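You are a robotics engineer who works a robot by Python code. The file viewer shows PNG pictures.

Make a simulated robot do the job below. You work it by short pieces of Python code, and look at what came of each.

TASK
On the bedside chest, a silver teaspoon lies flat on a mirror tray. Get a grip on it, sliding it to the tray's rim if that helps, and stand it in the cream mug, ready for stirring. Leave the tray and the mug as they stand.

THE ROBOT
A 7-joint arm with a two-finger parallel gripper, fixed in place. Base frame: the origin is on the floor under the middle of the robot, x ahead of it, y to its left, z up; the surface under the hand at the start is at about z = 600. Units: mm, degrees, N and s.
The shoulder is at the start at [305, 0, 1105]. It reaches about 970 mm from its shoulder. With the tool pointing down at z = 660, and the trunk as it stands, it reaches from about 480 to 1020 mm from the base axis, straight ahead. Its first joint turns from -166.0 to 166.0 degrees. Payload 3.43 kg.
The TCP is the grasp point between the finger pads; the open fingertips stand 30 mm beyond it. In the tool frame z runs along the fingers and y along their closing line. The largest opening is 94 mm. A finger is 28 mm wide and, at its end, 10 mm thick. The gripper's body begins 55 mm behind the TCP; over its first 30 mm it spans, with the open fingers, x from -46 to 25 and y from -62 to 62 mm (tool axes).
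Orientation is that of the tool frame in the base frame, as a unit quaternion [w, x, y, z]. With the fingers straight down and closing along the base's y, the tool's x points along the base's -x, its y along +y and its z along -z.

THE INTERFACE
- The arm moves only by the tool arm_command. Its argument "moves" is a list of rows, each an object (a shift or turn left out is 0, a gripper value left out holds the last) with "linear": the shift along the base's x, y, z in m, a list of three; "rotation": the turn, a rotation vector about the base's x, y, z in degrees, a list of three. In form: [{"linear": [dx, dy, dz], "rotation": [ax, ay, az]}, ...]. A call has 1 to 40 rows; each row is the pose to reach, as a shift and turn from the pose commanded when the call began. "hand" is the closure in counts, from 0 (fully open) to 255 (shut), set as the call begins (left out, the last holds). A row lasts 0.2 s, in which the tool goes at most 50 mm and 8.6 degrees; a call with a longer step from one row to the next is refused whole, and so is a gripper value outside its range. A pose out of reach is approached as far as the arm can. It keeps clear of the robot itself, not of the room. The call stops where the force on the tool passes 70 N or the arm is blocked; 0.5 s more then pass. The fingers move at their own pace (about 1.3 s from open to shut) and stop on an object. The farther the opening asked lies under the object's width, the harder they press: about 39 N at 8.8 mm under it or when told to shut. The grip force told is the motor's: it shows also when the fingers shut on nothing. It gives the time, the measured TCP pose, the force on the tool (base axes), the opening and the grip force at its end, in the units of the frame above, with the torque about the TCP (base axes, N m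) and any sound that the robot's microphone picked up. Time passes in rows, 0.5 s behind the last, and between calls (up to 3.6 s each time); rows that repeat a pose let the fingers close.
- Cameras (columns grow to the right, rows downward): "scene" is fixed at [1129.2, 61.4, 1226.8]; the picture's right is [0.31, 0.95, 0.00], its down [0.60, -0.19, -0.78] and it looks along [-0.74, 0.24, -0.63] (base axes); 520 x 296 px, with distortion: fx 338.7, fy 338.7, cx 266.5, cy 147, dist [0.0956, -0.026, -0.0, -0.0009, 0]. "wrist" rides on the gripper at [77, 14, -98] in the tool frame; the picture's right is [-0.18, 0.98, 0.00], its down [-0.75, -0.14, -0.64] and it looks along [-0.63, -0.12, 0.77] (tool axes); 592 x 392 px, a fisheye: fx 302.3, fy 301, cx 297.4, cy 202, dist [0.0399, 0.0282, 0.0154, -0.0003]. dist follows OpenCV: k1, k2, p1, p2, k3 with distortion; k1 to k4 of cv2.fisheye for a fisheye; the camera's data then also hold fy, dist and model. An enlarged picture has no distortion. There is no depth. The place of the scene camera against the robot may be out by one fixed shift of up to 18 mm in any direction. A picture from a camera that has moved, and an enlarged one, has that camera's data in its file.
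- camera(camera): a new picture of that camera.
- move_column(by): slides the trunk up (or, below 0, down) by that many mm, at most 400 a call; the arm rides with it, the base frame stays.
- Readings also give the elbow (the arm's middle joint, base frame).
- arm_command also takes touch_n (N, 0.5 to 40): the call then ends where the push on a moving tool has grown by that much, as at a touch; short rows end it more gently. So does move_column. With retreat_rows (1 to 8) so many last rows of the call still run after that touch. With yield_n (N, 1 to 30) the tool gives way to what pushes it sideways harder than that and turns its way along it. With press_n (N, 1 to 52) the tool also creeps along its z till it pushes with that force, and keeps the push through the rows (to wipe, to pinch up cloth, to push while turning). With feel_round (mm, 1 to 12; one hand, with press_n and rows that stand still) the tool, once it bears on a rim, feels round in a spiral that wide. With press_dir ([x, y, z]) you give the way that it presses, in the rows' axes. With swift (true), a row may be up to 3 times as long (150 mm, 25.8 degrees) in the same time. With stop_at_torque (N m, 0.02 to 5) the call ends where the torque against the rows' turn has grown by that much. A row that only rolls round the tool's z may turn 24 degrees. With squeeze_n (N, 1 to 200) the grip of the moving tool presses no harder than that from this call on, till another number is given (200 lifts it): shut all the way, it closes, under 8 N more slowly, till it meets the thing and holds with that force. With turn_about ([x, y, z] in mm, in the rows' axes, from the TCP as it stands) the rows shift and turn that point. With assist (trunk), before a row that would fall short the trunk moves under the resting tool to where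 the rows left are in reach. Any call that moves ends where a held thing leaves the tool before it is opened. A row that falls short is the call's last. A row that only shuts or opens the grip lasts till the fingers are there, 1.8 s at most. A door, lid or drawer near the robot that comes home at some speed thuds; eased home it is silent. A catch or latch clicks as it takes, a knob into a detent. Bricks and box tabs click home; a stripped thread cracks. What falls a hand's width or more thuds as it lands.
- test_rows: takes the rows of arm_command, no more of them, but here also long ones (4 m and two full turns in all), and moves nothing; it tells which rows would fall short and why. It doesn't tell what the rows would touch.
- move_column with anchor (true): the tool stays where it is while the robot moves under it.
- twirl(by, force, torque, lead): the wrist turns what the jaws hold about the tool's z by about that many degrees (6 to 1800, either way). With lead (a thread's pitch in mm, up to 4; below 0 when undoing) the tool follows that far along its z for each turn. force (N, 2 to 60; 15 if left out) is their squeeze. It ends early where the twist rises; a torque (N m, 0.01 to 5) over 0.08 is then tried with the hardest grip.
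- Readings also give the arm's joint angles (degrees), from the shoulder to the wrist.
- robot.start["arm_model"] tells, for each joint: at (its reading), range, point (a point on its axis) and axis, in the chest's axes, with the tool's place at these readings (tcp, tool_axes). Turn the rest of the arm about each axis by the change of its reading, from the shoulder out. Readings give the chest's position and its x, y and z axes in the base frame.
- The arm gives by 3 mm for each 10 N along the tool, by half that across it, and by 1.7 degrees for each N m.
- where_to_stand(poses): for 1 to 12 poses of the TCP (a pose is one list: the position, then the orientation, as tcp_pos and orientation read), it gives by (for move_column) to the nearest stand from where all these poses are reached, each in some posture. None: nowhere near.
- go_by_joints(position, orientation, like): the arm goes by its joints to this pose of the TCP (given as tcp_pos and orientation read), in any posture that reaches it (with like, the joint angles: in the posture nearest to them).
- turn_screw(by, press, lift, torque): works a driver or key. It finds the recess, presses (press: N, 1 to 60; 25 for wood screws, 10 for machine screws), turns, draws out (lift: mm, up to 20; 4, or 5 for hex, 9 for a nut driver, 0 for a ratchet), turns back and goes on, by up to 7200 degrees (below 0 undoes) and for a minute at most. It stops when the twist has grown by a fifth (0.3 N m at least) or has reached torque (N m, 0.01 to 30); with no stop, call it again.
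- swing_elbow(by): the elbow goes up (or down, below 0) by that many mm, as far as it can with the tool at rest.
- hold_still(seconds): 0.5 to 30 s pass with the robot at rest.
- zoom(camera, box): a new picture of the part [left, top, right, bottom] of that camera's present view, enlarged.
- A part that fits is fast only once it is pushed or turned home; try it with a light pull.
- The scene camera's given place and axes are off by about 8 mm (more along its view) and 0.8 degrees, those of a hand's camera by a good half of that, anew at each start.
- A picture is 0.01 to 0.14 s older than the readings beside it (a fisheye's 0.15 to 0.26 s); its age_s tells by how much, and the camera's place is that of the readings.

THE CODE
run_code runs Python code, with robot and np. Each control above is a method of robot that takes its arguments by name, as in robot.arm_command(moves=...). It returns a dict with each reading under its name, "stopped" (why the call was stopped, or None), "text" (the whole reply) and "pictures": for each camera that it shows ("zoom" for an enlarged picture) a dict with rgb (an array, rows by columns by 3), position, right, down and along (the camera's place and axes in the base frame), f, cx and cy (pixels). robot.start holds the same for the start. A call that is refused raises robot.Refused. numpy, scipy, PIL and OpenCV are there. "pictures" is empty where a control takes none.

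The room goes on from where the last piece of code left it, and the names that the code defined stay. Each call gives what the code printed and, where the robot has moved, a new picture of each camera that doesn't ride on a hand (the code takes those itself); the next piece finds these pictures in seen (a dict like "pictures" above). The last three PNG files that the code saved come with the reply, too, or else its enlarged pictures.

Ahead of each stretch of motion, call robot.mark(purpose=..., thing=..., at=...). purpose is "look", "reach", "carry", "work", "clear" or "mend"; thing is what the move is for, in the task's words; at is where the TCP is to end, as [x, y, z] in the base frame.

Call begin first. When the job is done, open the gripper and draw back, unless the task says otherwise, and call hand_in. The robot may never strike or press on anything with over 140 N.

Request:
begin()

```text
The code runs in /workdir/runs/start0.
t: 0.0
tcp_pos: [668.3, 190.8, 1015.6]
orientation: [-0.001, 0.0, 1.0, 0.0]
force: [0.6, 0.1, 0.3]
torque: [-0.01, -0.02, 0.02]
width: 94.1
gripper_force: 0.1
joint angles: [26.8, 88.2, -69.6, 124.3, -79.7, 107.8, -81.2]
elbow: [680.5, -148.6, 1106.4]
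trunk travel left (down, up): [-220.0, 270.0]
chest position: [305.7, 1.0, 1103.4]
chest axes: [[1.0, -0.0004, -0.0016], [0.0004, 1.0, -0.0002], [0.0016, 0.0002, 1.0]]
at 0 s; pictures: scene
```

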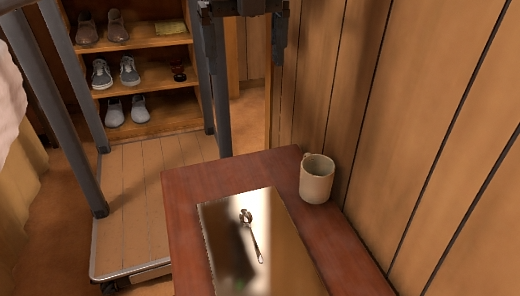

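```python
from PIL import Image
import cv2
print(robot.start.keys())
print(robot.start['arm_model'])
s=robot.start['pictures']['scene']
print({k:v for k,v in s.items() if k!='rgb'})
z1=robot.zoom(camera='scene',box=[190,175,330,296])
z2=robot.zoom(camera='scene',box=[280,140,355,215])
w=robot.camera(camera='wrist')
Image.fromarray(z1['pictures']['zoom']['rgb']).save('a.png')
Image.fromarray(z2['pictures']['zoom']['rgb']).save('b.png')
Image.fromarray(w['pictures']['wrist']['rgb']).save('c.png')
for p in (z1['pictures']['zoom'],z2['pictures']['zoom'],w['pictures']['wrist']):
    print({k:v for k,v in p.items() if k!='rgb'}, p['rgb'].shape)
```

```text
dict_keys(['stopped', 'text', 't', 'tcp_pos', 'orientation', 'force', 'torque', 'width', 'gripper_force', 'joint angles', 'elbow', 'trunk travel left (down, up)', 'chest position', 'chest axes', 'pictures', 'arm_model'])
{'at': [26.77, 88.21, -69.63, 124.25, -79.75, 107.75, -81.24], 'range': [[-164.0, 164.0], [-84.0, 124.0], [-147.0, 147.0], [2.0, 147.0], [-164.0, 164.0], [-115.0, 115.0], [-172.0, 172.0]], 'point': [[-1.9, -0.2, 101.3], [-1.8, -0.2, 1.3], [106.1, -54.6, -2.3], [374.5, -149.1, 2.9], [396.2, -37.7, 44.5], [360.8, 190.9, 118.6], [360.9, 190.9, 48.6]], 'axis': [[0.0016, 0.0002, -1.0], [-0.4505, -0.8928, -0.0009], [0.8924, -0.4502, -0.0299], [-0.1322, -0.3241, 0.9367], [-0.1457, 0.9411, 0.3051], [-0.9883, -0.1523, -0.0022], [0.0021, 0.0005, -1.0]], 'slides': [False, False, False, False, False, False, False], 'tcp': [361.2, 191.0, -86.4], 'tool_axes': [[-1.0, 0.0, -0.0021], [0.0, 1.0, 0.0005], [0.0021, 0.0005, -1.0]]}
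{'position': array([1129.2,   61.4, 1226.8]), 'right': array([0.308 , 0.9514, 0.    ]), 'down': array([ 0.596 , -0.193 , -0.7794]), 'along': array([-0.7416,  0.2401, -0.6265]), 'f': 338.7, 'cx': 266.5, 'cy': 147.0, 'fy': 338.7, 'dist': array([ 0.0956, -0.026 , -0.    , -0.0009,  0.    ]), 'model': 'radial', 'age_s': 0.026}
{'position': array([1129.2,   61.4, 1226.8]), 'right': array([0.308 , 0.9514, 0.    ]), 'down': array([ 0.596 , -0.193 , -0.7794]), 'along': array([-0.7416,  0.2401, -0.6265]), 'f': 842.4, 'cx': 275.8, 'cy': -69.3, 'age_s': 0.026} (295, 520, 3)
{'position': array([1129.2,   61.4, 1226.8]), 'right': array([0.308 , 0.9514, 0.    ]), 'down': array([ 0.596 , -0.193 , -0.7794]), 'along': array([-0.7416,  0.2401, -0.6265]), 'f': 1338.0, 'cx': 59.5, 'cy': 27.5, 'age_s': 0.026} (295, 520, 3)
{'position': array([ 592.5,  205.5, 1110.9]), 'right': array([1.847e-01, 9.828e-01, 3.000e-04]), 'down': array([ 0.7548, -0.142 ,  0.6403]), 'along': array([ 0.6294, -0.118 , -0.7681]), 'f': 302.3, 'cx': 297.4, 'cy': 202.0, 'fy': 301.0, 'dist': array([ 0.0399,  0.0282,  0.0154, -0.0003]), 'model': 'fisheye', 'age_s': 0.211} (392, 592, 3)
at 0 s; pictures: a.png, b.png, c.png
```

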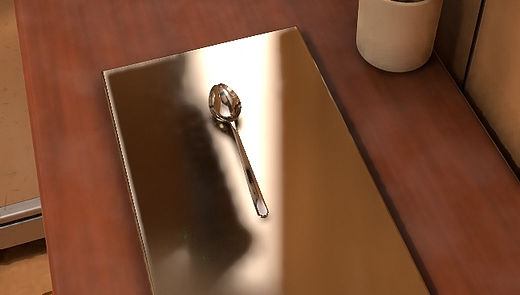

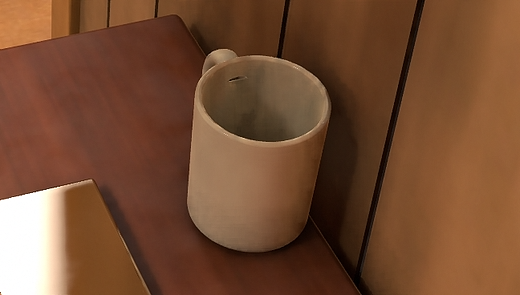

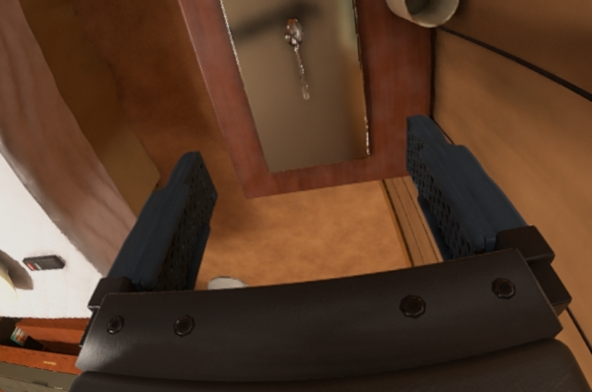

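```python
def meta(p): return {k:v for k,v in p.items() if k!='rgb'}
def zoom(cam,box,name=None,scale=2):
    p=robot.zoom(camera=cam,box=box)['pictures']['zoom']
    if name:
        im=Image.fromarray(p['rgb']); im=im.resize((im.width*scale,im.height*scale),Image.LANCZOS); im.save(name)
    print(meta(p),p['rgb'].shape)
    return p
S1=zoom('scene',[205,200,305,270],'a.png')
W1=zoom('wrist',[235,5,365,110],'b.png')
W2=zoom('wrist',[190,0,480,200],'c.png')
```

```text
{'position': array([1129.2,   61.4, 1226.8]), 'right': array([0.308 , 0.9514, 0.    ]), 'down': array([ 0.596 , -0.193 , -0.7794]), 'along': array([-0.7416,  0.2401, -0.6265]), 'f': 1453.6, 'cx': 308.7, 'cy': -226.4, 'age_s': 0.026} (295, 520, 3)
{'position': array([ 592.5,  205.5, 1110.9]), 'right': array([1.847e-01, 9.828e-01, 3.000e-04]), 'down': array([ 0.7548, -0.142 ,  0.6403]), 'along': array([ 0.6294, -0.118 , -0.7681]), 'f': 1191.6, 'cx': 283.5, 'cy': 933.6, 'age_s': 0.211} (592, 592, 3)
{'position': array([ 592.5,  205.5, 1110.9]), 'right': array([1.847e-01, 9.828e-01, 3.000e-04]), 'down': array([ 0.7548, -0.142 ,  0.6403]), 'along': array([ 0.6294, -0.118 , -0.7681]), 'f': 493.7, 'cx': 208.9, 'cy': 510.2, 'age_s': 0.211} (592, 592, 3)
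at 0 s; pictures: a.png, b.png, c.png
```

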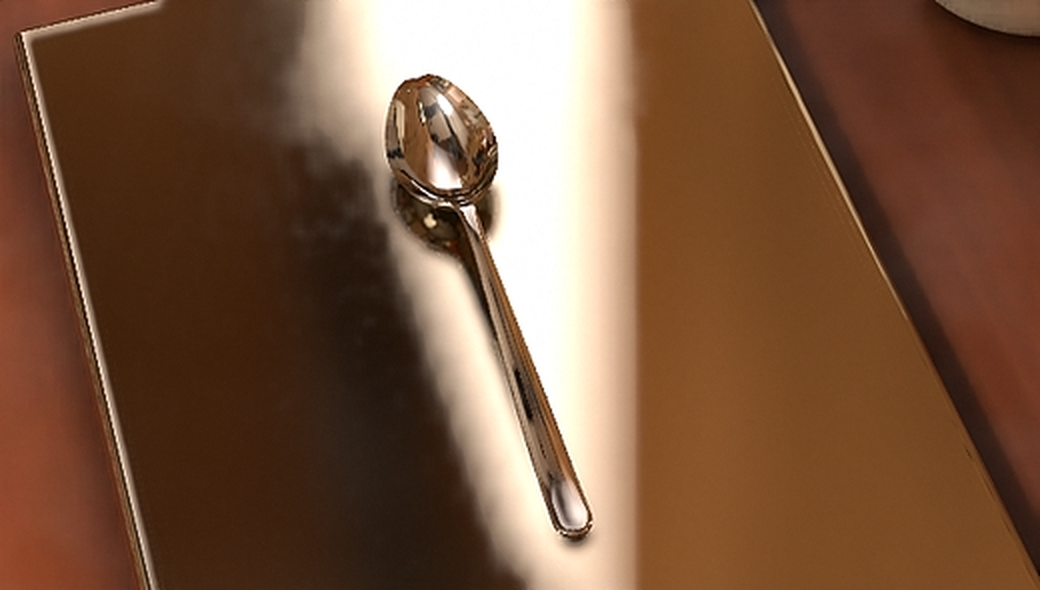

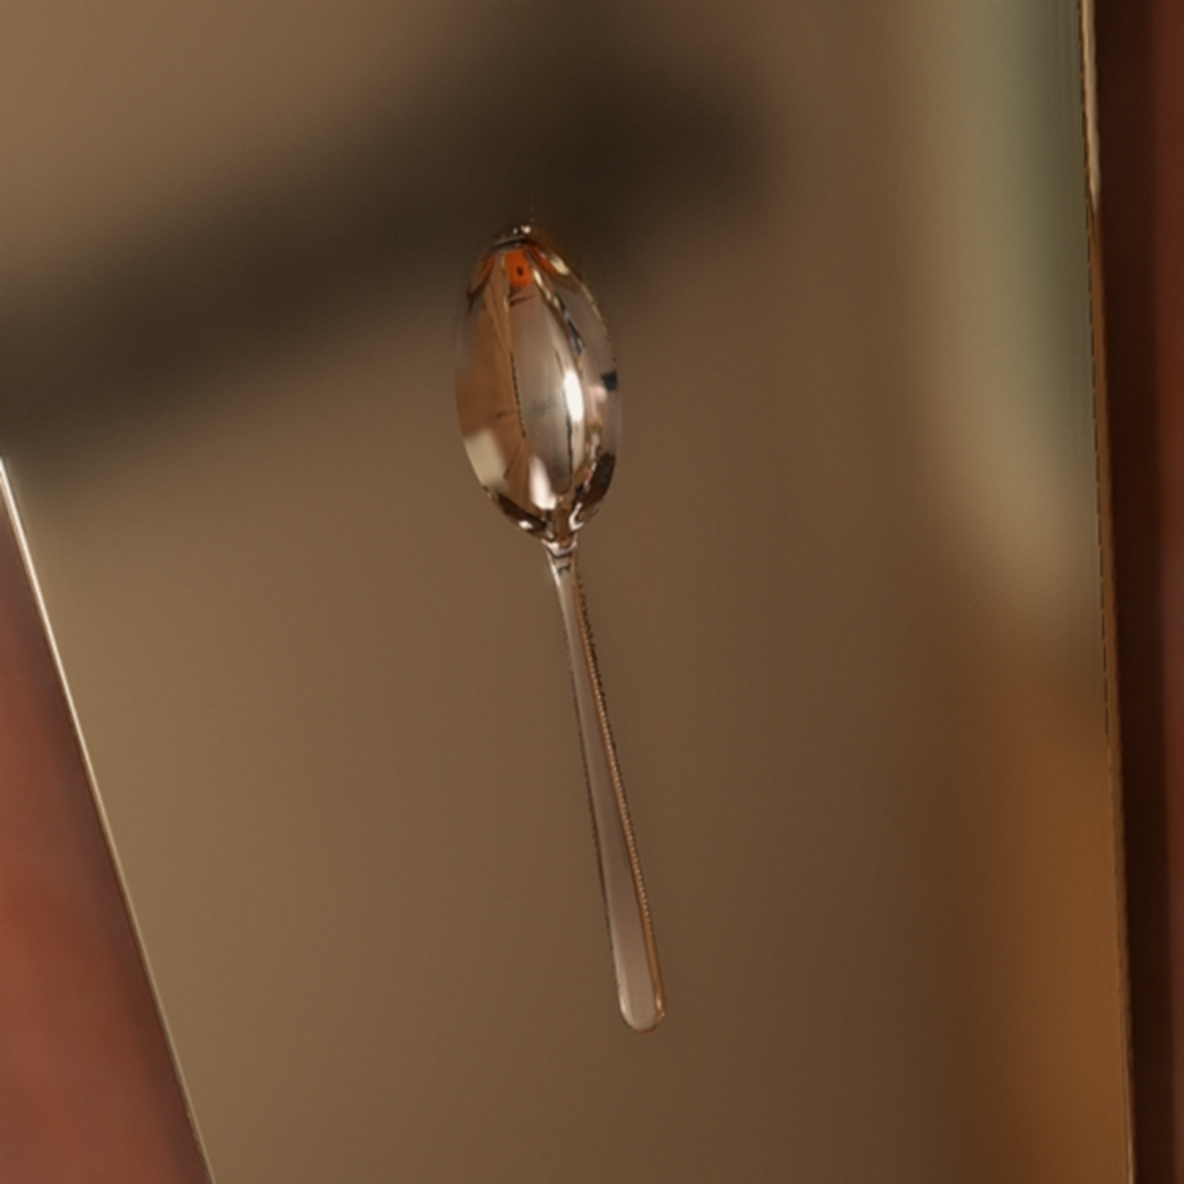

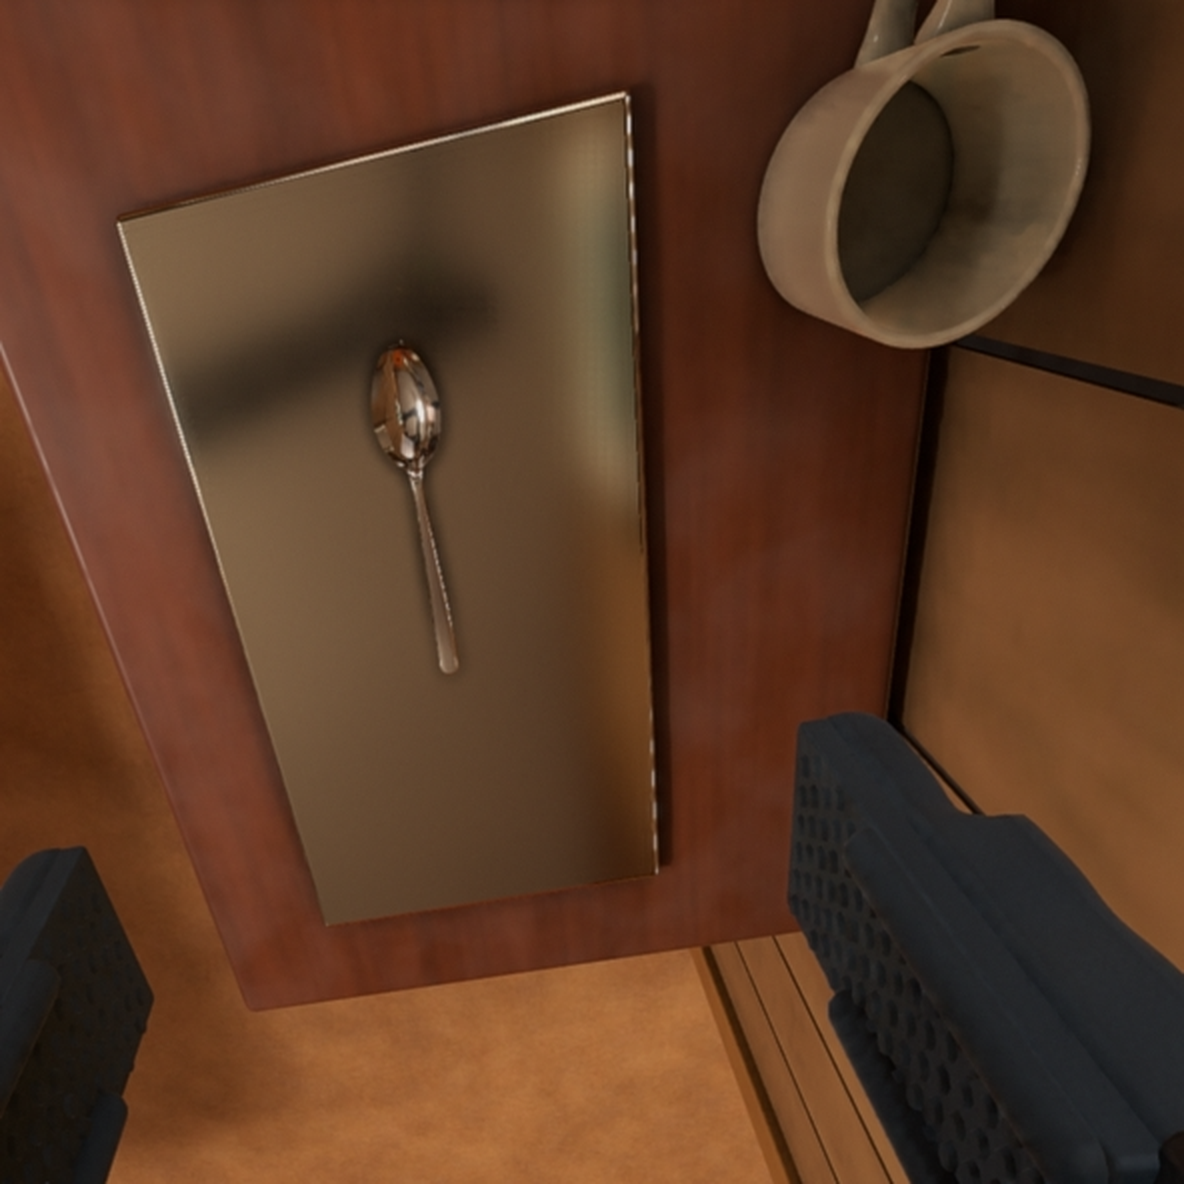

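```python
def ray(p,u,v,scale=2):
    u=(u+0.5)/scale-0.5; v=(v+0.5)/scale-0.5
    d=p['along']+p['right']*(u-p['cx'])/p['f']+p['down']*(v-p['cy'])/p.get('fy',p['f'])
    return np.array(p['position'],float), d/np.linalg.norm(d)
def tri(*rays):
    A=np.zeros((3,3));b=np.zeros(3)
    for o,d in rays:
        M=np.eye(3)-np.outer(d,d);A+=M;b+=M@o
    x=np.linalg.solve(A,b)
    return x.round(1),[round(float(np.linalg.norm(np.cross(x-o,d))),1) for o,d in rays]
def onz(r,z):
    o,d=r; return (o+d*(z-o[2])/d[2]).round(1)
def proj(p,X,scale=2):
    X=np.asarray(X,float)-p['position']
    z=X@p['along']; u=p['cx']+p['f']*(X@p['right'])/z; v=p['cy']+p['f']*(X@p['down'])/z
    return np.stack([(u+0.5)*scale-0.5,(v+0.5)*scale-0.5],-1)
Z1=z1['pictures']['zoom'];Z2=z2['pictures']['zoom']
print('tip',tri(ray(S1,422,75),ray(W1,517,228)))
print('neck',tri(ray(S1,465,207),ray(W1,561,548)))
print('end',tri(ray(S1,577,535),ray(W1,644,1030)))
print('tray c1',tri(ray(Z1,103,70,1),ray(W2,118,219)))
print('tray c2',tri(ray(Z1,297,26,1),ray(W2,628,92)))
for z in (600,610,620):
    print(z,[onz(ray(W2,*q),z) for q in [(118,219),(628,92),(658,875),(328,925),(250,1010)]])
S2=zoom('scene',[285,145,350,210],'a.png')
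W3=zoom('wrist',[375,0,470,40],'b.png')
S3=zoom('scene',[150,135,400,296],'c.png')
```

```text
tip (array([631.5, 179.3, 639.8]), [10.4, 10.4])
neck (array([678.3, 177.9, 642.2]), [10.3, 10.3])
end (array([768.5, 178.4, 632.4]), [9.7, 9.7])
tray c1 (array([574.7,  81.8, 628.2]), [10.8, 10.8])
tray c2 (array([576.1, 273.3, 633.2]), [10.5, 10.5])
600 [array([576.7,  85.9, 600. ]), array([577. , 289.1, 600. ]), array([925.8, 289.3, 600. ]), array([924.3,  86.1, 600. ]), array([981.1,  18.4, 600. ])]
610 [array([577. ,  88.2, 610. ]), array([577.3, 287.5, 610. ]), array([919.2, 287.7, 610. ]), array([917.8,  88.4, 610. ]), array([973.5,  22. , 610. ])]
620 [array([577.3,  90.6, 620. ]), array([577.7, 285.9, 620. ]), array([912.7, 286.1, 620. ]), array([911.3,  90.8, 620. ]), array([965.8,  25.7, 620. ])]
{'position': array([1129.2,   61.4, 1226.8]), 'right': array([0.308 , 0.9514, 0.    ]), 'down': array([ 0.596 , -0.193 , -0.7794]), 'along': array([-0.7416,  0.2401, -0.6265]), 'f': 1543.8, 'cx': 28.3, 'cy': 9.0, 'age_s': 0.026} (295, 520, 3)
{'position': array([ 592.5,  205.5, 1110.9]), 'right': array([1.847e-01, 9.828e-01, 3.000e-04]), 'down': array([ 0.7548, -0.142 ,  0.6403]), 'along': array([ 0.6294, -0.118 , -0.7681]), 'f': 1349.3, 'cx': -385.4, 'cy': 1274.2, 'age_s': 0.211} (592, 592, 3)
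{'position': array([1129.2,   61.4, 1226.8]), 'right': array([0.308 , 0.9514, 0.    ]), 'down': array([ 0.596 , -0.193 , -0.7794]), 'along': array([-0.7416,  0.2401, -0.6265]), 'f': 631.0, 'cx': 244.4, 'cy': 22.2, 'age_s': 0.026} (295, 520, 3)
at 0 s; pictures: a.png, b.png, c.png
```

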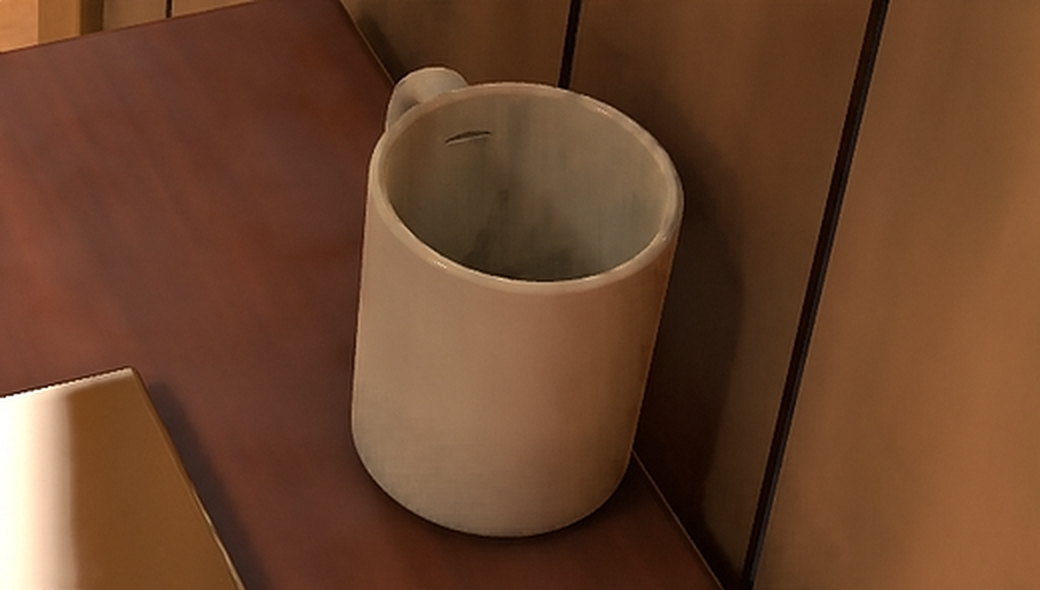

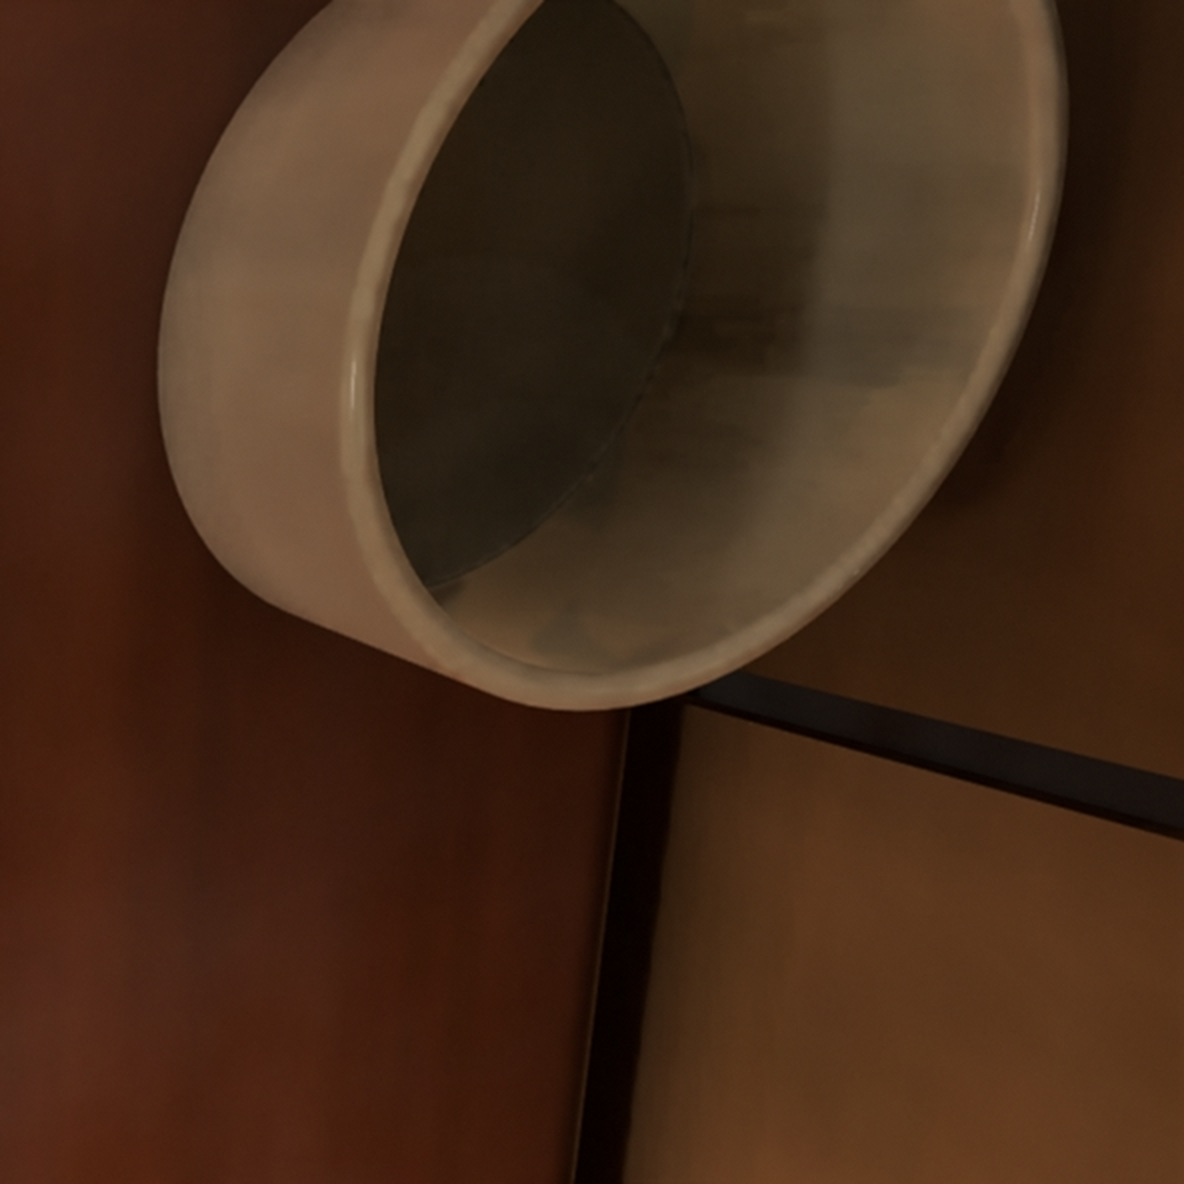

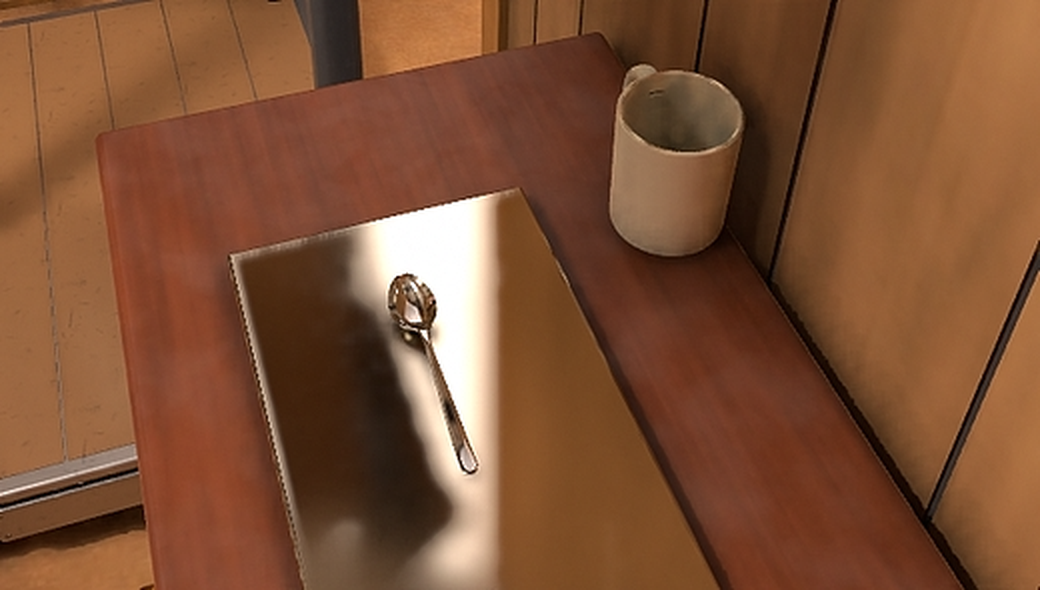

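```python
S4=zoom('scene',[190,0,310,75],'a.png')
W4=zoom('wrist',[385,100,525,270],'b.png')
W5=zoom('wrist',[90,140,240,300],'c.png')
```

```text
{'position': array([1129.2,   61.4, 1226.8]), 'right': array([0.308 , 0.9514, 0.    ]), 'down': array([ 0.596 , -0.193 , -0.7794]), 'along': array([-0.7416,  0.2401, -0.6265]), 'f': 1365.9, 'cx': 325.5, 'cy': 583.1, 'age_s': 0.026} (295, 520, 3)
{'position': array([ 592.5,  205.5, 1110.9]), 'right': array([1.847e-01, 9.828e-01, 3.000e-04]), 'down': array([ 0.7548, -0.142 ,  0.6403]), 'along': array([ 0.6294, -0.118 , -0.7681]), 'f': 858.2, 'cx': -229.5, 'cy': 357.9, 'age_s': 0.211} (592, 592, 3)
{'position': array([ 592.5,  205.5, 1110.9]), 'right': array([1.847e-01, 9.828e-01, 3.000e-04]), 'down': array([ 0.7548, -0.142 ,  0.6403]), 'along': array([ 0.6294, -0.118 , -0.7681]), 'f': 941.1, 'cx': 771.0, 'cy': 226.4, 'age_s': 0.211} (592, 592, 3)
at 0 s; pictures: a.png, b.png, c.png
```

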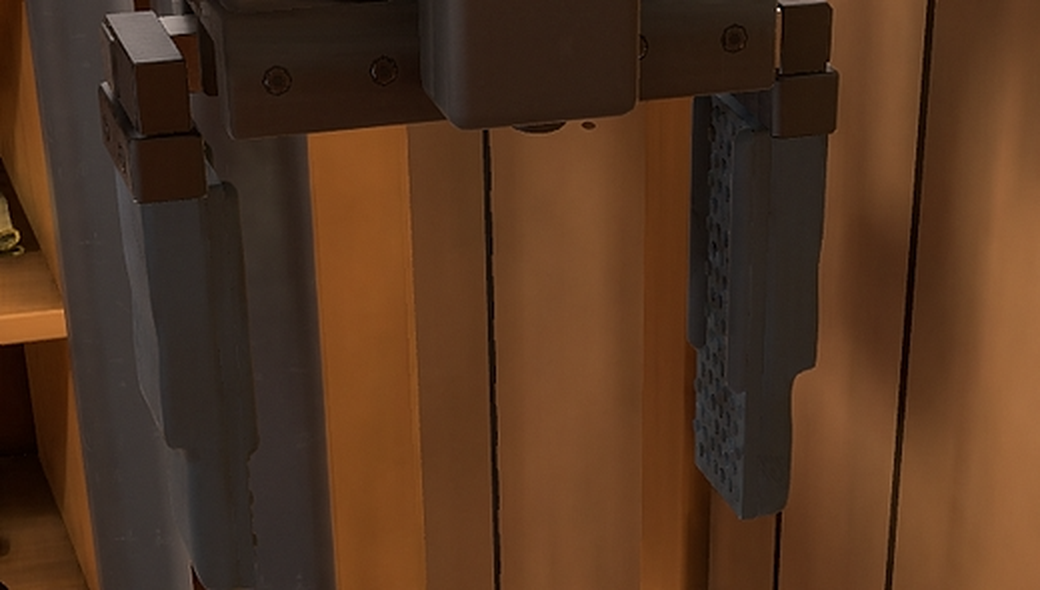

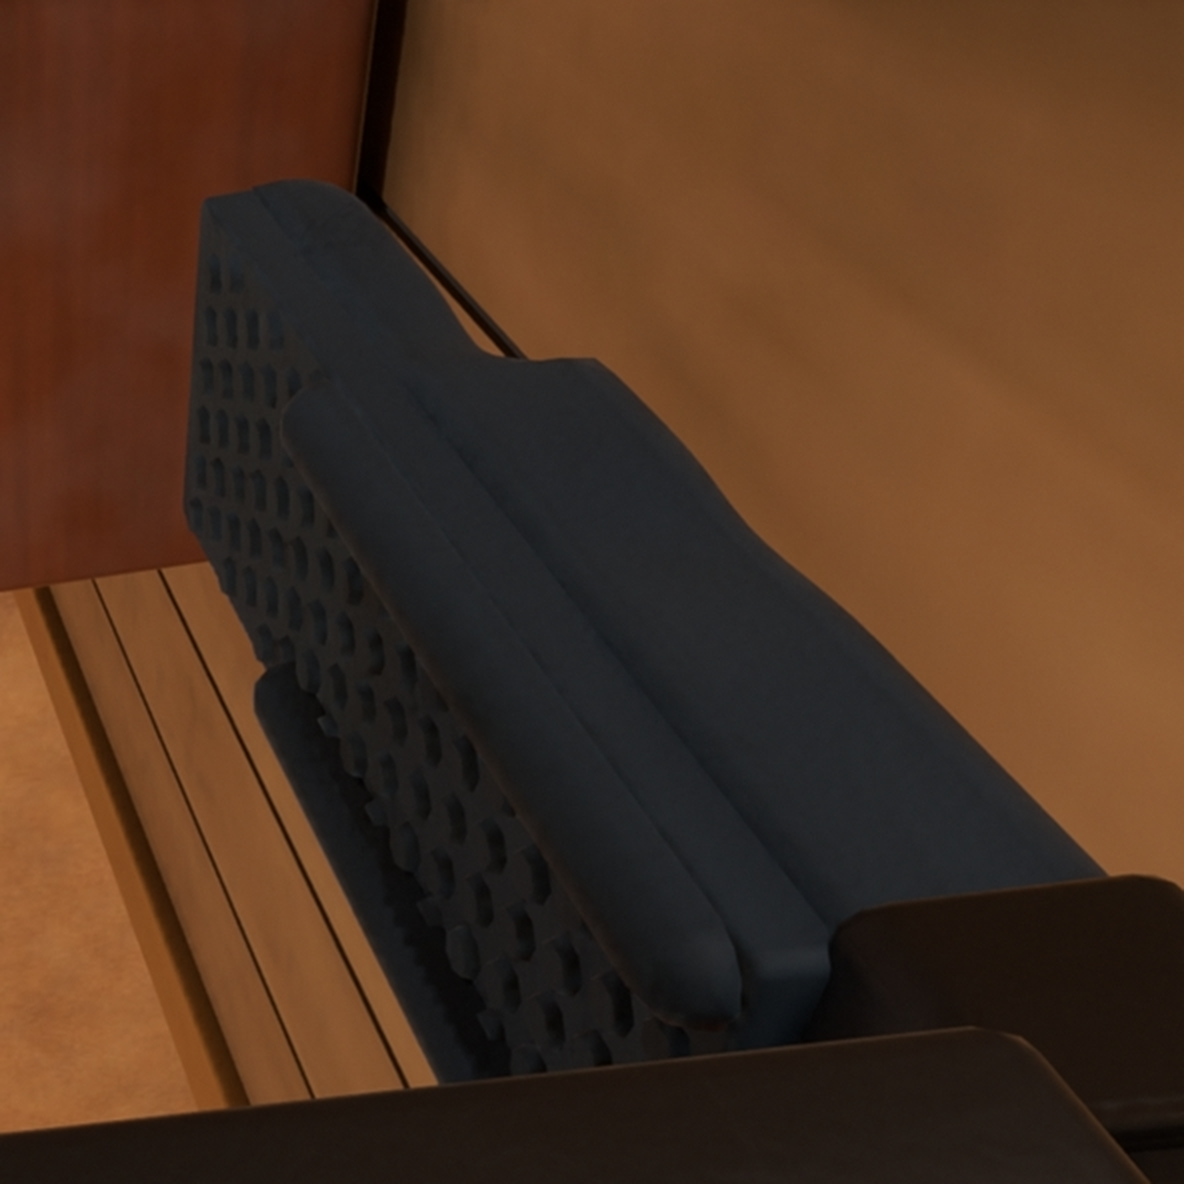

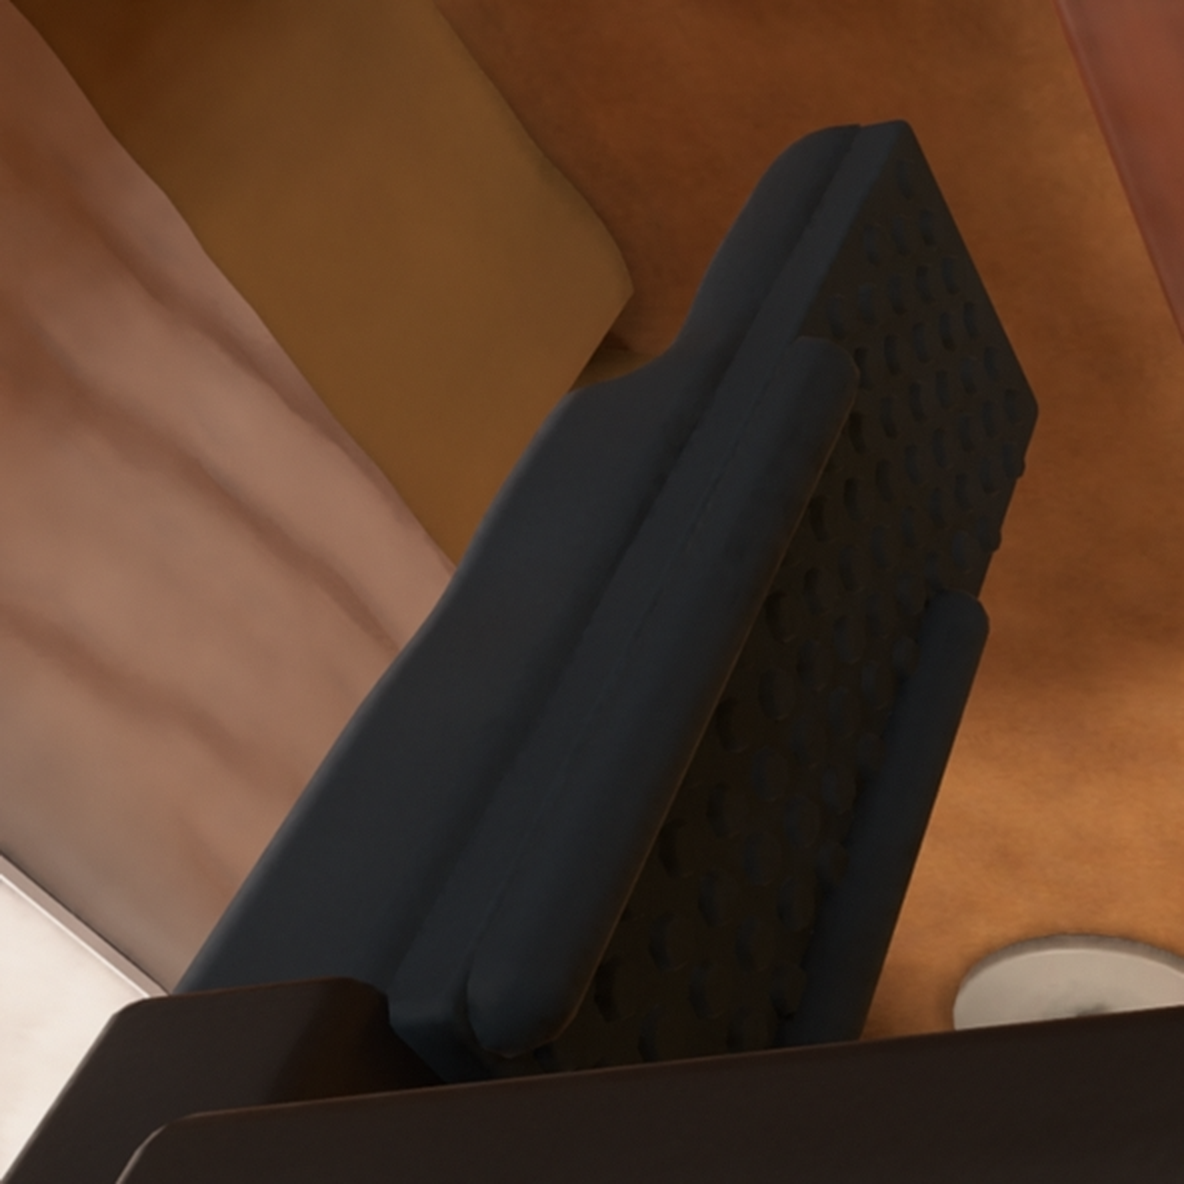

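```python
from scipy.spatial.transform import Rotation as Rot, Slerp
from scipy.optimize import least_squares
def Rq(q): return Rot.from_quat([q[1],q[2],q[3],q[0]])
def qR(R):
    q=R.as_quat(); return [float(q[3]),float(q[0]),float(q[1]),float(q[2])]
P0=np.array(robot.start['tcp_pos']);R0=Rq(robot.start['orientation'])
for sx in (1,-1):
  for sy in (1,-1):
    X=P0+R0.apply([14*sx,47*sy,30])
    print(sx,sy,X.round(1),'S4',proj(S4,X).round(),'W',proj(W4 if sy>0 else W5,X).round())
def ony(r,y):
    o,d=r; return (o+d*(y-o[1])/d[1]).round(1)
for p,q,sy in [(W4,(205,198),1),(W4,(184,520),1),(W5,(907,120),-1),(W5,(1039,410),-1)]:
    print(R0.inv().apply(onz(ray(p,*q),985.6)-P0).round(1), R0.inv().apply(ony(ray(p,*q),190.8+47*sy)-P0).round(1))
print(tri(ray(W4,205,198),ray(S4,696,462)),tri(ray(W4,184,520),ray(S4,742,519)))
# mug rim
rimS=[(370,170),(385,133),(420,105),(470,87),(520,82),(580,92),(640,122),(675,165),(684,200),(670,245),(620,280),(550,293),(480,284),(420,256),(380,210)]
rimW=[(1010,19),(1060,42),(1085,90),(1090,140),(1075,210),(1030,285),(970,333),(915,349),(870,335),(835,285),(825,230),(840,160),(880,90),(940,38)]
def fitc(P):
    P=np.array(P)[:,:2]; A=np.c_[2*P,np.ones(len(P))]; s=np.linalg.lstsq(A,(P**2).sum(1),rcond=None)[0]
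    r=np.sqrt(s[2]+s[0]**2+s[1]**2); return s[:2].round(1),round(r,1),np.std(np.linalg.norm(P-s[:2],axis=1)).round(2)
for z in (690,700,710,720,730):
    print(z,fitc([onz(ray(S2,*q),z) for q in rimS]),fitc([onz(ray(W2,*q),z) for q in rimW]))
for z in (600,610,620):
    print(z,'S',[onz(ray(S3,*q),z) for q in [(98,133),(601,32),(960,580),(229,254),(519,187)]])
    print(z,'W',[onz(ray(W2,*q),z) for q in [(930,350),(886,715),(948,350),(903,725),(0,345)]])
```

```text
1 1 [654.2 237.8 985.6] S4 [759. 520.] W [105. 217.]
1 -1 [654.2 143.8 985.6] S4 [297. 587.] W [891. 125.]
-1 1 [682.2 237.8 985.6] S4 [808. 582.] W [ 98. 519.]
-1 -1 [682.2 143.8 985.6] S4 [329. 654.] W [1024.  409.]
[14.1 54.4 30. ] [25.7 47.   6.7]
[-15.5  54.3  30. ] [ 1.5 47.   6.8]
[ 14.1 -45.7  30. ] [ 12.7 -47.   32.8]
[-14.3 -45.7  30. ] [-16.2 -47.   32.6]
(array([645.8, 234. , 997.9]), [7.0, 7.0]) (array([672.1, 234.2, 997.6]), [6.9, 6.9])
690 (array([596.7, 362.4]), np.float64(40.8), np.float64(0.35)) (array([624.8, 378.2]), np.float64(40.9), np.float64(0.27))
700 (array([606.6, 356.8]), np.float64(40.0), np.float64(0.35)) (array([624. , 374.1]), np.float64(40.0), np.float64(0.26))
710 (array([616.6, 351.2]), np.float64(39.3), np.float64(0.34)) (array([623.2, 370. ]), np.float64(39.0), np.float64(0.24))
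720 (array([626.4, 345.6]), np.float64(38.5), np.float64(0.32)) (array([622.5, 365.9]), np.float64(38.0), np.float64(0.24))
730 (array([636.4, 340. ]), np.float64(37.8), np.float64(0.33)) (array([621.7, 361.8]), np.float64(37.0), np.float64(0.24))
600 S [array([396.9,  -1.5, 600. ]), array([399.1, 392. , 600. ]), array([884.2, 397.5, 600. ]), array([543.3,  71.3, 600. ]), array([543.7, 272.7, 600. ])]
600 W [array([682.6, 412.7, 600. ]), array([847.9, 412.5, 600. ]), array([684.1, 420.3, 600. ]), array([855.4, 422.1, 600. ]), array([607.1,  20.4, 600. ])]
610 S [array([ 4.086e+02, -5.000e-01,  6.100e+02]), array([410.8, 386.8, 610. ]), array([888.1, 392.1, 610. ]), array([552.6,  71.1, 610. ]), array([553. , 269.3, 610. ])]
610 W [array([680.9, 408.6, 610. ]), array([842.9, 408.4, 610. ]), array([682.3, 416.1, 610. ]), array([850.2, 417.9, 610. ]), array([606.8,  24. , 610. ])]
620 S [array([4.203e+02, 5.000e-01, 6.200e+02]), array([422.4, 381.5, 620. ]), array([892. , 386.8, 620. ]), array([562. ,  70.9, 620. ]), array([562.3, 265.9, 620. ])]
620 W [array([679.1, 404.6, 620. ]), array([837.9, 404.4, 620. ]), array([680.5, 411.9, 620. ]), array([845.1, 413.7, 620. ]), array([606.5,  27.6, 620. ])]
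at 0 s; pictures: none, as the robot has not moved
```

```python
# bundle adjustment: wrist cam error in tool frame, scene cam error in base frame
def corr(p,pose,x):
    q=dict(p)
    if pose is None:
        dR=Rot.from_rotvec(np.radians(x[9:12])); dp=x[6:9]
    else:
        R=pose[1]; dR=Rot.from_rotvec(R.apply(np.radians(x[3:6]))); dp=R.apply(x[0:3])
    q['position']=p['position']+dp
    for k in ('right','down','along'): q[k]=dR.apply(p[k])
    return q
pose0=(P0,R0)
obs=[('tip',S1,None,(422,75)),('tip',W1,pose0,(517,228)),('neck',S1,None,(465,207)),('neck',W1,pose0,(561,548)),
('end',S1,None,(577,535)),('end',W1,pose0,(644,1030)),('c1',S3,None,(229,254)),('c1',W2,pose0,(118,219)),('c2',S3,None,(519,187)),('c2',W2,pose0,(628,92)),
('c3',W2,pose0,(658,875)),('c4',W2,pose0,(328,925))]
fobs=[((1,1),W4,pose0,pose0,94.1,(205,198)),((-1,1),W4,pose0,pose0,94.1,(184,520)),((1,-1),W5,pose0,pose0,94.1,(907,120)),((-1,-1),W5,pose0,pose0,94.1,(1039,410)),
((1,1),S4,None,pose0,94.1,(696,462)),((-1,1),S4,None,pose0,94.1,(742,519))]
robs=[(S2,None,rimS),(W2,pose0,rimW)]
init={'tip':[631,185,625],'neck':[678,185,625],'end':[772,185,618],'c1':[577,88,615],'c2':[577,285,615],'c3':[915,285,615],'c4':[915,88,615]}
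def BA():
    names=list(init)
    def res(x):
        r=list(x[0:3]/4)+list(x[3:6]/0.45)+list(x[6:9]/12)+list(x[9:12]/0.7)
        r+=[(x[12]-14)/0.7,(x[13]-1)/1.5,(x[14]-30)/0.7]
        pts={n:x[19+3*i:22+3*i] for i,n in enumerate(names)}
        def e(p,X,uv,sig):
            o,d=ray(p,*uv); v=X-o; v=v-d*(v@d); return list(v/sig)
        for n,p,pose,uv in obs: r+=e(corr(p,pose,x),pts[n],uv,0.8)
        for (sx,sy),p,cp,pose,wd,uv in fobs:
            X=pose[0]+pose[1].apply([sx*x[12],sy*(wd/2+x[13]),x[14]]); r+=e(corr(p,cp,x),X,uv,0.4 if cp else 0.8)
        for p,pose,L in robs:
            q=corr(p,pose,x)
            for uv in L:
                o,d=ray(q,*uv); X=o+d*(x[17]-o[2])/d[2]; r.append((np.linalg.norm(X[:2]-x[15:17])-x[18])/1.5)
        for n in ('c2','c3','c4'): r.append((pts[n][2]-pts['c1'][2])/0.3)
        r+=list((pts['c1']+pts['c3']-pts['c2']-pts['c4'])/0.5)
        return np.array(r)
    x0=np.r_[np.zeros(12),14,1,30,623,366,710,39,np.concatenate([init[n] for n in names])]
    s=least_squares(res,x0); x=s.x; sd=np.sqrt(np.diag(np.linalg.inv(s.jac.T@s.jac)))
    np.set_printoptions(suppress=True,precision=2)
    print('cost',s.cost,'wrist',x[:6],'scene',x[6:12],'finger',x[12:15]); print('mug',x[15:19],sd[15:19])
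    pts={n:x[19+3*i:22+3*i] for i,n in enumerate(names)}
    for i,n in enumerate(names): print(n,pts[n],sd[19+3*i:22+3*i])
    return x,pts
X,pts=BA()
Rdown=Rq([0,0,1,0])
def Rtool(tilt,yaw): # tilt>0: fingers point along heading yaw
    return Rot.from_euler('z',yaw,degrees=True)*Rot.from_euler('y',-tilt,degrees=True)*Rdown
CORNER=np.array([-14,0,30.])
def row(Pa,Ra,P,R): return {'linear':[float(v) for v in (np.array(P)-Pa)/1000],'rotation':[float(v) for v in (R*Ra.inv()).as_rotvec(degrees=True)]}
for a in (20,30,40):
    Rg=Rtool(-a,0); Pg=np.array([745,185,616])-Rg.apply(CORNER)
    Rp=Rtool(68-a,50); Pp=np.array([637,383,720])-Rp.apply(CORNER)
    t=robot.test_rows(moves=[row(P0,R0,Pg+[0,0,60],Rg),row(P0,R0,Pg,Rg),row(P0,R0,Pg+[0,0,100],Rg),row(P0,R0,Pp+[0,0,130],Rp),row(P0,R0,Pp,Rp)])
    print(a,Pg,t['text'])
```

```text
cost 4.8202843701632965 wrist [-2.2  -4.08  4.02  0.3   0.03 -0.12] scene [13.7   3.94 -6.3   0.35 -0.16 -0.49] finger [14.01  1.35 29.86]
mug [625.59 367.79 695.31  39.91] [2.05 3.5  6.32 0.74]
tip [637.01 182.72 623.03] [2.25 1.74 8.12]
neck [684.89 181.11 625.68] [2.2  1.77 7.92]
end [777.24 181.3  616.33] [2.98 1.94 8.11]
c1 [579.22  83.24 613.77] [2.79 2.74 8.58]
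c2 [579.47 279.02 613.75] [2.75 2.44 8.58]
c3 [915.43 280.15 613.77] [5.53 3.04 8.59]
c4 [915.17  84.31 613.78] [5.56 3.19 8.59]
20 [742.1  185.   648.98] would fall short: row 5 (row 5: joint 5 at its end (1 is at the shoulder); short by 75.0 mm and 0.0 degrees; another posture of the arm reaches the last pose; with assist the robot looks for a place from which the rows are in reach)
30 [747.88 185.   648.98] every row is in reach
40 [753.56 185.   647.98] every row is in reach
at 0 s; pictures: scene
```

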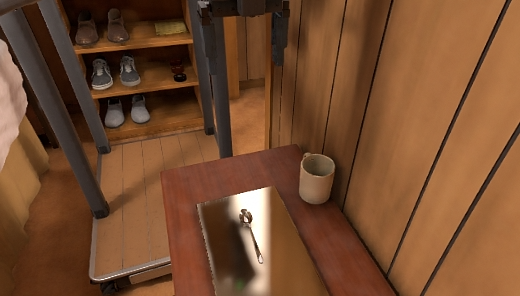

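```python
for a in (30,35):
  for th in (68,78):
    for yaw in (35,45,55,70):
        Rg=Rtool(-a,0); Pg=np.array([752,181,612])-Rg.apply(CORNER)
        Rp=Rtool(th-a,yaw); h=np.array([np.cos(np.radians(yaw)),np.sin(np.radians(yaw)),0]); Pp=np.array([625,368,712])+20*h-Rp.apply(CORNER)
        t=robot.test_rows(moves=[row(P0,R0,Pg+[0,0,60],Rg),row(P0,R0,Pg,Rg),row(P0,R0,Pg+[0,0,100],Rg),row(P0,R0,Pp+[0,0,130],Rp),row(P0,R0,Pp,Rp)])
        print(a,th,yaw,t['text'][:110])
```

```text
30 68 35 every row is in reach
30 68 45 every row is in reach
30 68 55 every row is in reach
30 68 70 every row is in reach
30 78 35 every row is in reach
30 78 45 would fall short: row 5 (row 5: joint 5 at its end (1 is at the shoulder); short by 80.0 mm and 0.0 degrees; a
30 78 55 would fall short: row 5 (row 5: joint 5 at its end (1 is at the shoulder); short by 68.0 mm and 0.0 degrees; a
30 78 70 every row is in reach
35 68 35 every row is in reach
35 68 45 every row is in reach
35 68 55 every row is in reach
35 68 70 every row is in reach
35 78 35 every row is in reach
35 78 45 would fall short: row 5 (row 5: joint 5 at its end (1 is at the shoulder); short by 15.0 mm and 0.0 degrees; a
35 78 55 would fall short: row 5 (row 5: joint 5 at its end (1 is at the shoulder); short by 4.0 mm and 0.0 degrees; an
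35 78 70 every row is in reach
at 0 s; pictures: scene
```

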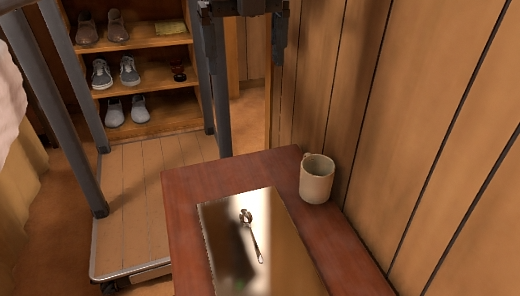

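```python
def ease(n):
    t=np.arange(1,n+1)/n; return t*t*(3-2*t)
def line(Pa,Ra,Pb,Rb,n,e=True):
    sl=Slerp([0,1],Rot.concatenate([Ra,Rb]))
    ts=ease(n) if e else np.arange(1,n+1)/n
    return [row(Pa,Ra,Pa+(Pb-Pa)*t,sl(t)) for t in ts]
def pose(r): return (np.array(r['tcp_pos']),Rq(r['orientation']))
Rg=Rtool(-35,0); Pg=np.array([753,181,614])-Rg.apply(CORNER)
P1=Pg+[0,0,50]
robot.mark(purpose='reach',thing='silver teaspoon',at=[float(v) for v in Pg])
r=robot.arm_command(moves=line(P0,R0,P1,Rg,13),hand=168)
print(r['text'])
pose1=pose(r)
w=robot.camera(camera='wrist')['pictures']['wrist']
Image.fromarray(w['rgb']).resize((1184,784),Image.LANCZOS).save('a.png')
```

```text
t: 3.2
tcp_pos: [759.3, 183.1, 695.1]
orientation: [-0.299, -0.001, 0.954, -0.002]
force: [0.5, 0.8, 0.2]
torque: [0.02, 0.0, -0.01]
width: 32.3
gripper_force: 0.0
joint angles: [20.7, 70.0, -99.7, 76.8, -78.2, 95.1, -122.4]
elbow: [670.9, -97.4, 959.4]
joints allow a turn about the tool's z of: [310.0, -50.0]
trunk travel left (down, up): [-220.0, 270.0]
chest position: [305.8, 1.1, 1103.0]
chest axes: [[1.0, 0.0, -0.0017], [0.0, 1.0, -0.0002], [0.0017, 0.0002, 1.0]]
at 3 s; pictures: scene, a.png
```

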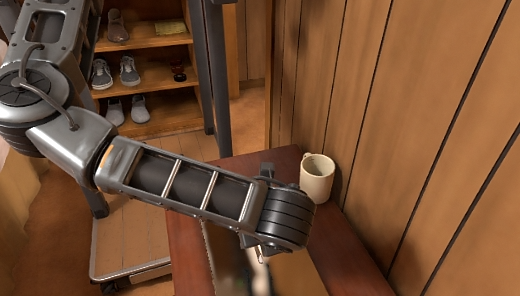

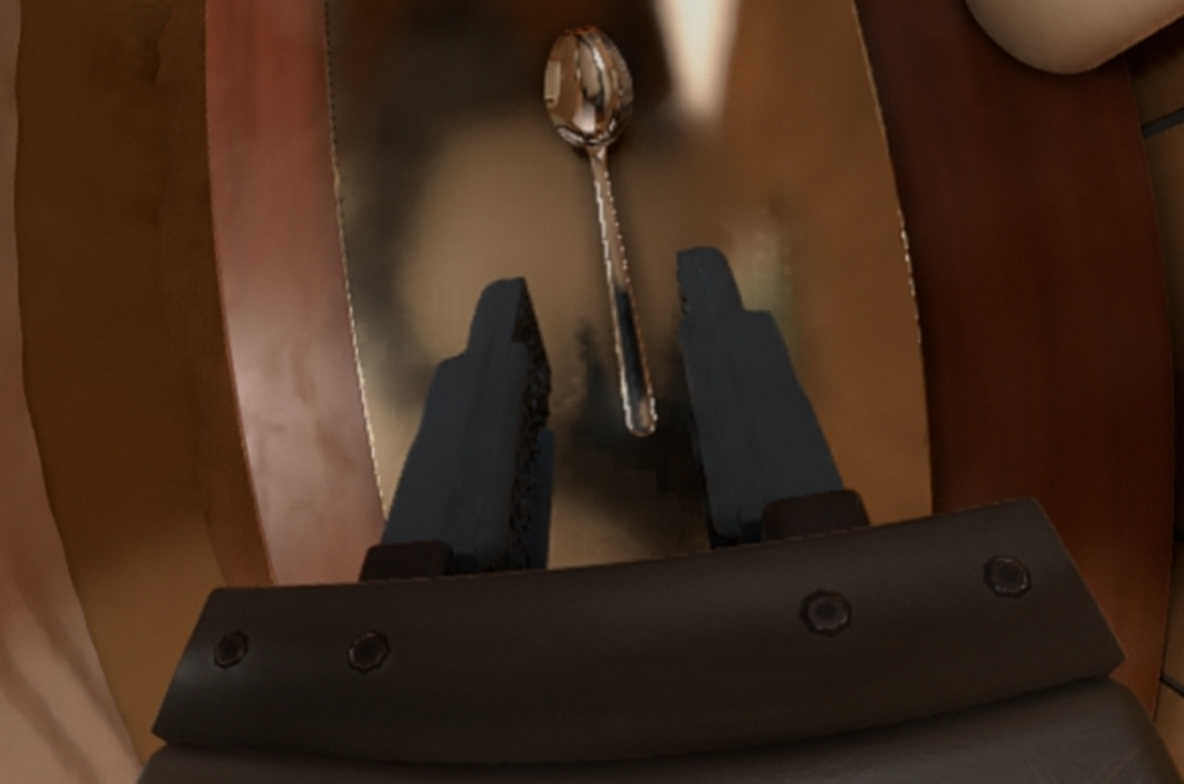

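```python
rr=robot.camera(camera='wrist'); print(rr['text'], meta(rr['pictures']['wrist']))
W6=zoom('wrist',[200,5,410,225],'a.png')
W7=zoom('wrist',[250,115,370,235],'b.png')
W8=zoom('wrist',[420,0,592,120],'c.png')
```

```text
taken {'position': array([752. , 197.2, 819.2]), 'right': array([ 0.15,  0.98, -0.11]), 'down': array([ 0.99, -0.14,  0.1 ]), 'along': array([ 0.08, -0.12, -0.99]), 'f': 302.3, 'cx': 297.4, 'cy': 202.0, 'fy': 301.0, 'dist': array([ 0.04,  0.03,  0.02, -0.  ]), 'model': 'fisheye', 'age_s': 0.204}
{'position': array([752. , 197.2, 819.2]), 'right': array([ 0.15,  0.98, -0.11]), 'down': array([ 0.99, -0.14,  0.1 ]), 'along': array([ 0.08, -0.12, -0.99]), 'f': 690.1, 'cx': 273.8, 'cy': 536.6, 'age_s': 0.204} (592, 592, 3)
{'position': array([752. , 197.2, 819.2]), 'right': array([ 0.15,  0.98, -0.11]), 'down': array([ 0.99, -0.14,  0.1 ]), 'along': array([ 0.08, -0.12, -0.99]), 'f': 1432.5, 'cx': 232.5, 'cy': 431.8, 'age_s': 0.204} (592, 592, 3)
{'position': array([752. , 197.2, 819.2]), 'right': array([ 0.15,  0.98, -0.11]), 'down': array([ 0.99, -0.14,  0.1 ]), 'along': array([ 0.08, -0.12, -0.99]), 'f': 553.0, 'cx': -241.1, 'cy': 663.5, 'age_s': 0.204} (592, 592, 3)
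at 3 s; pictures: a.png, b.png, c.png
```

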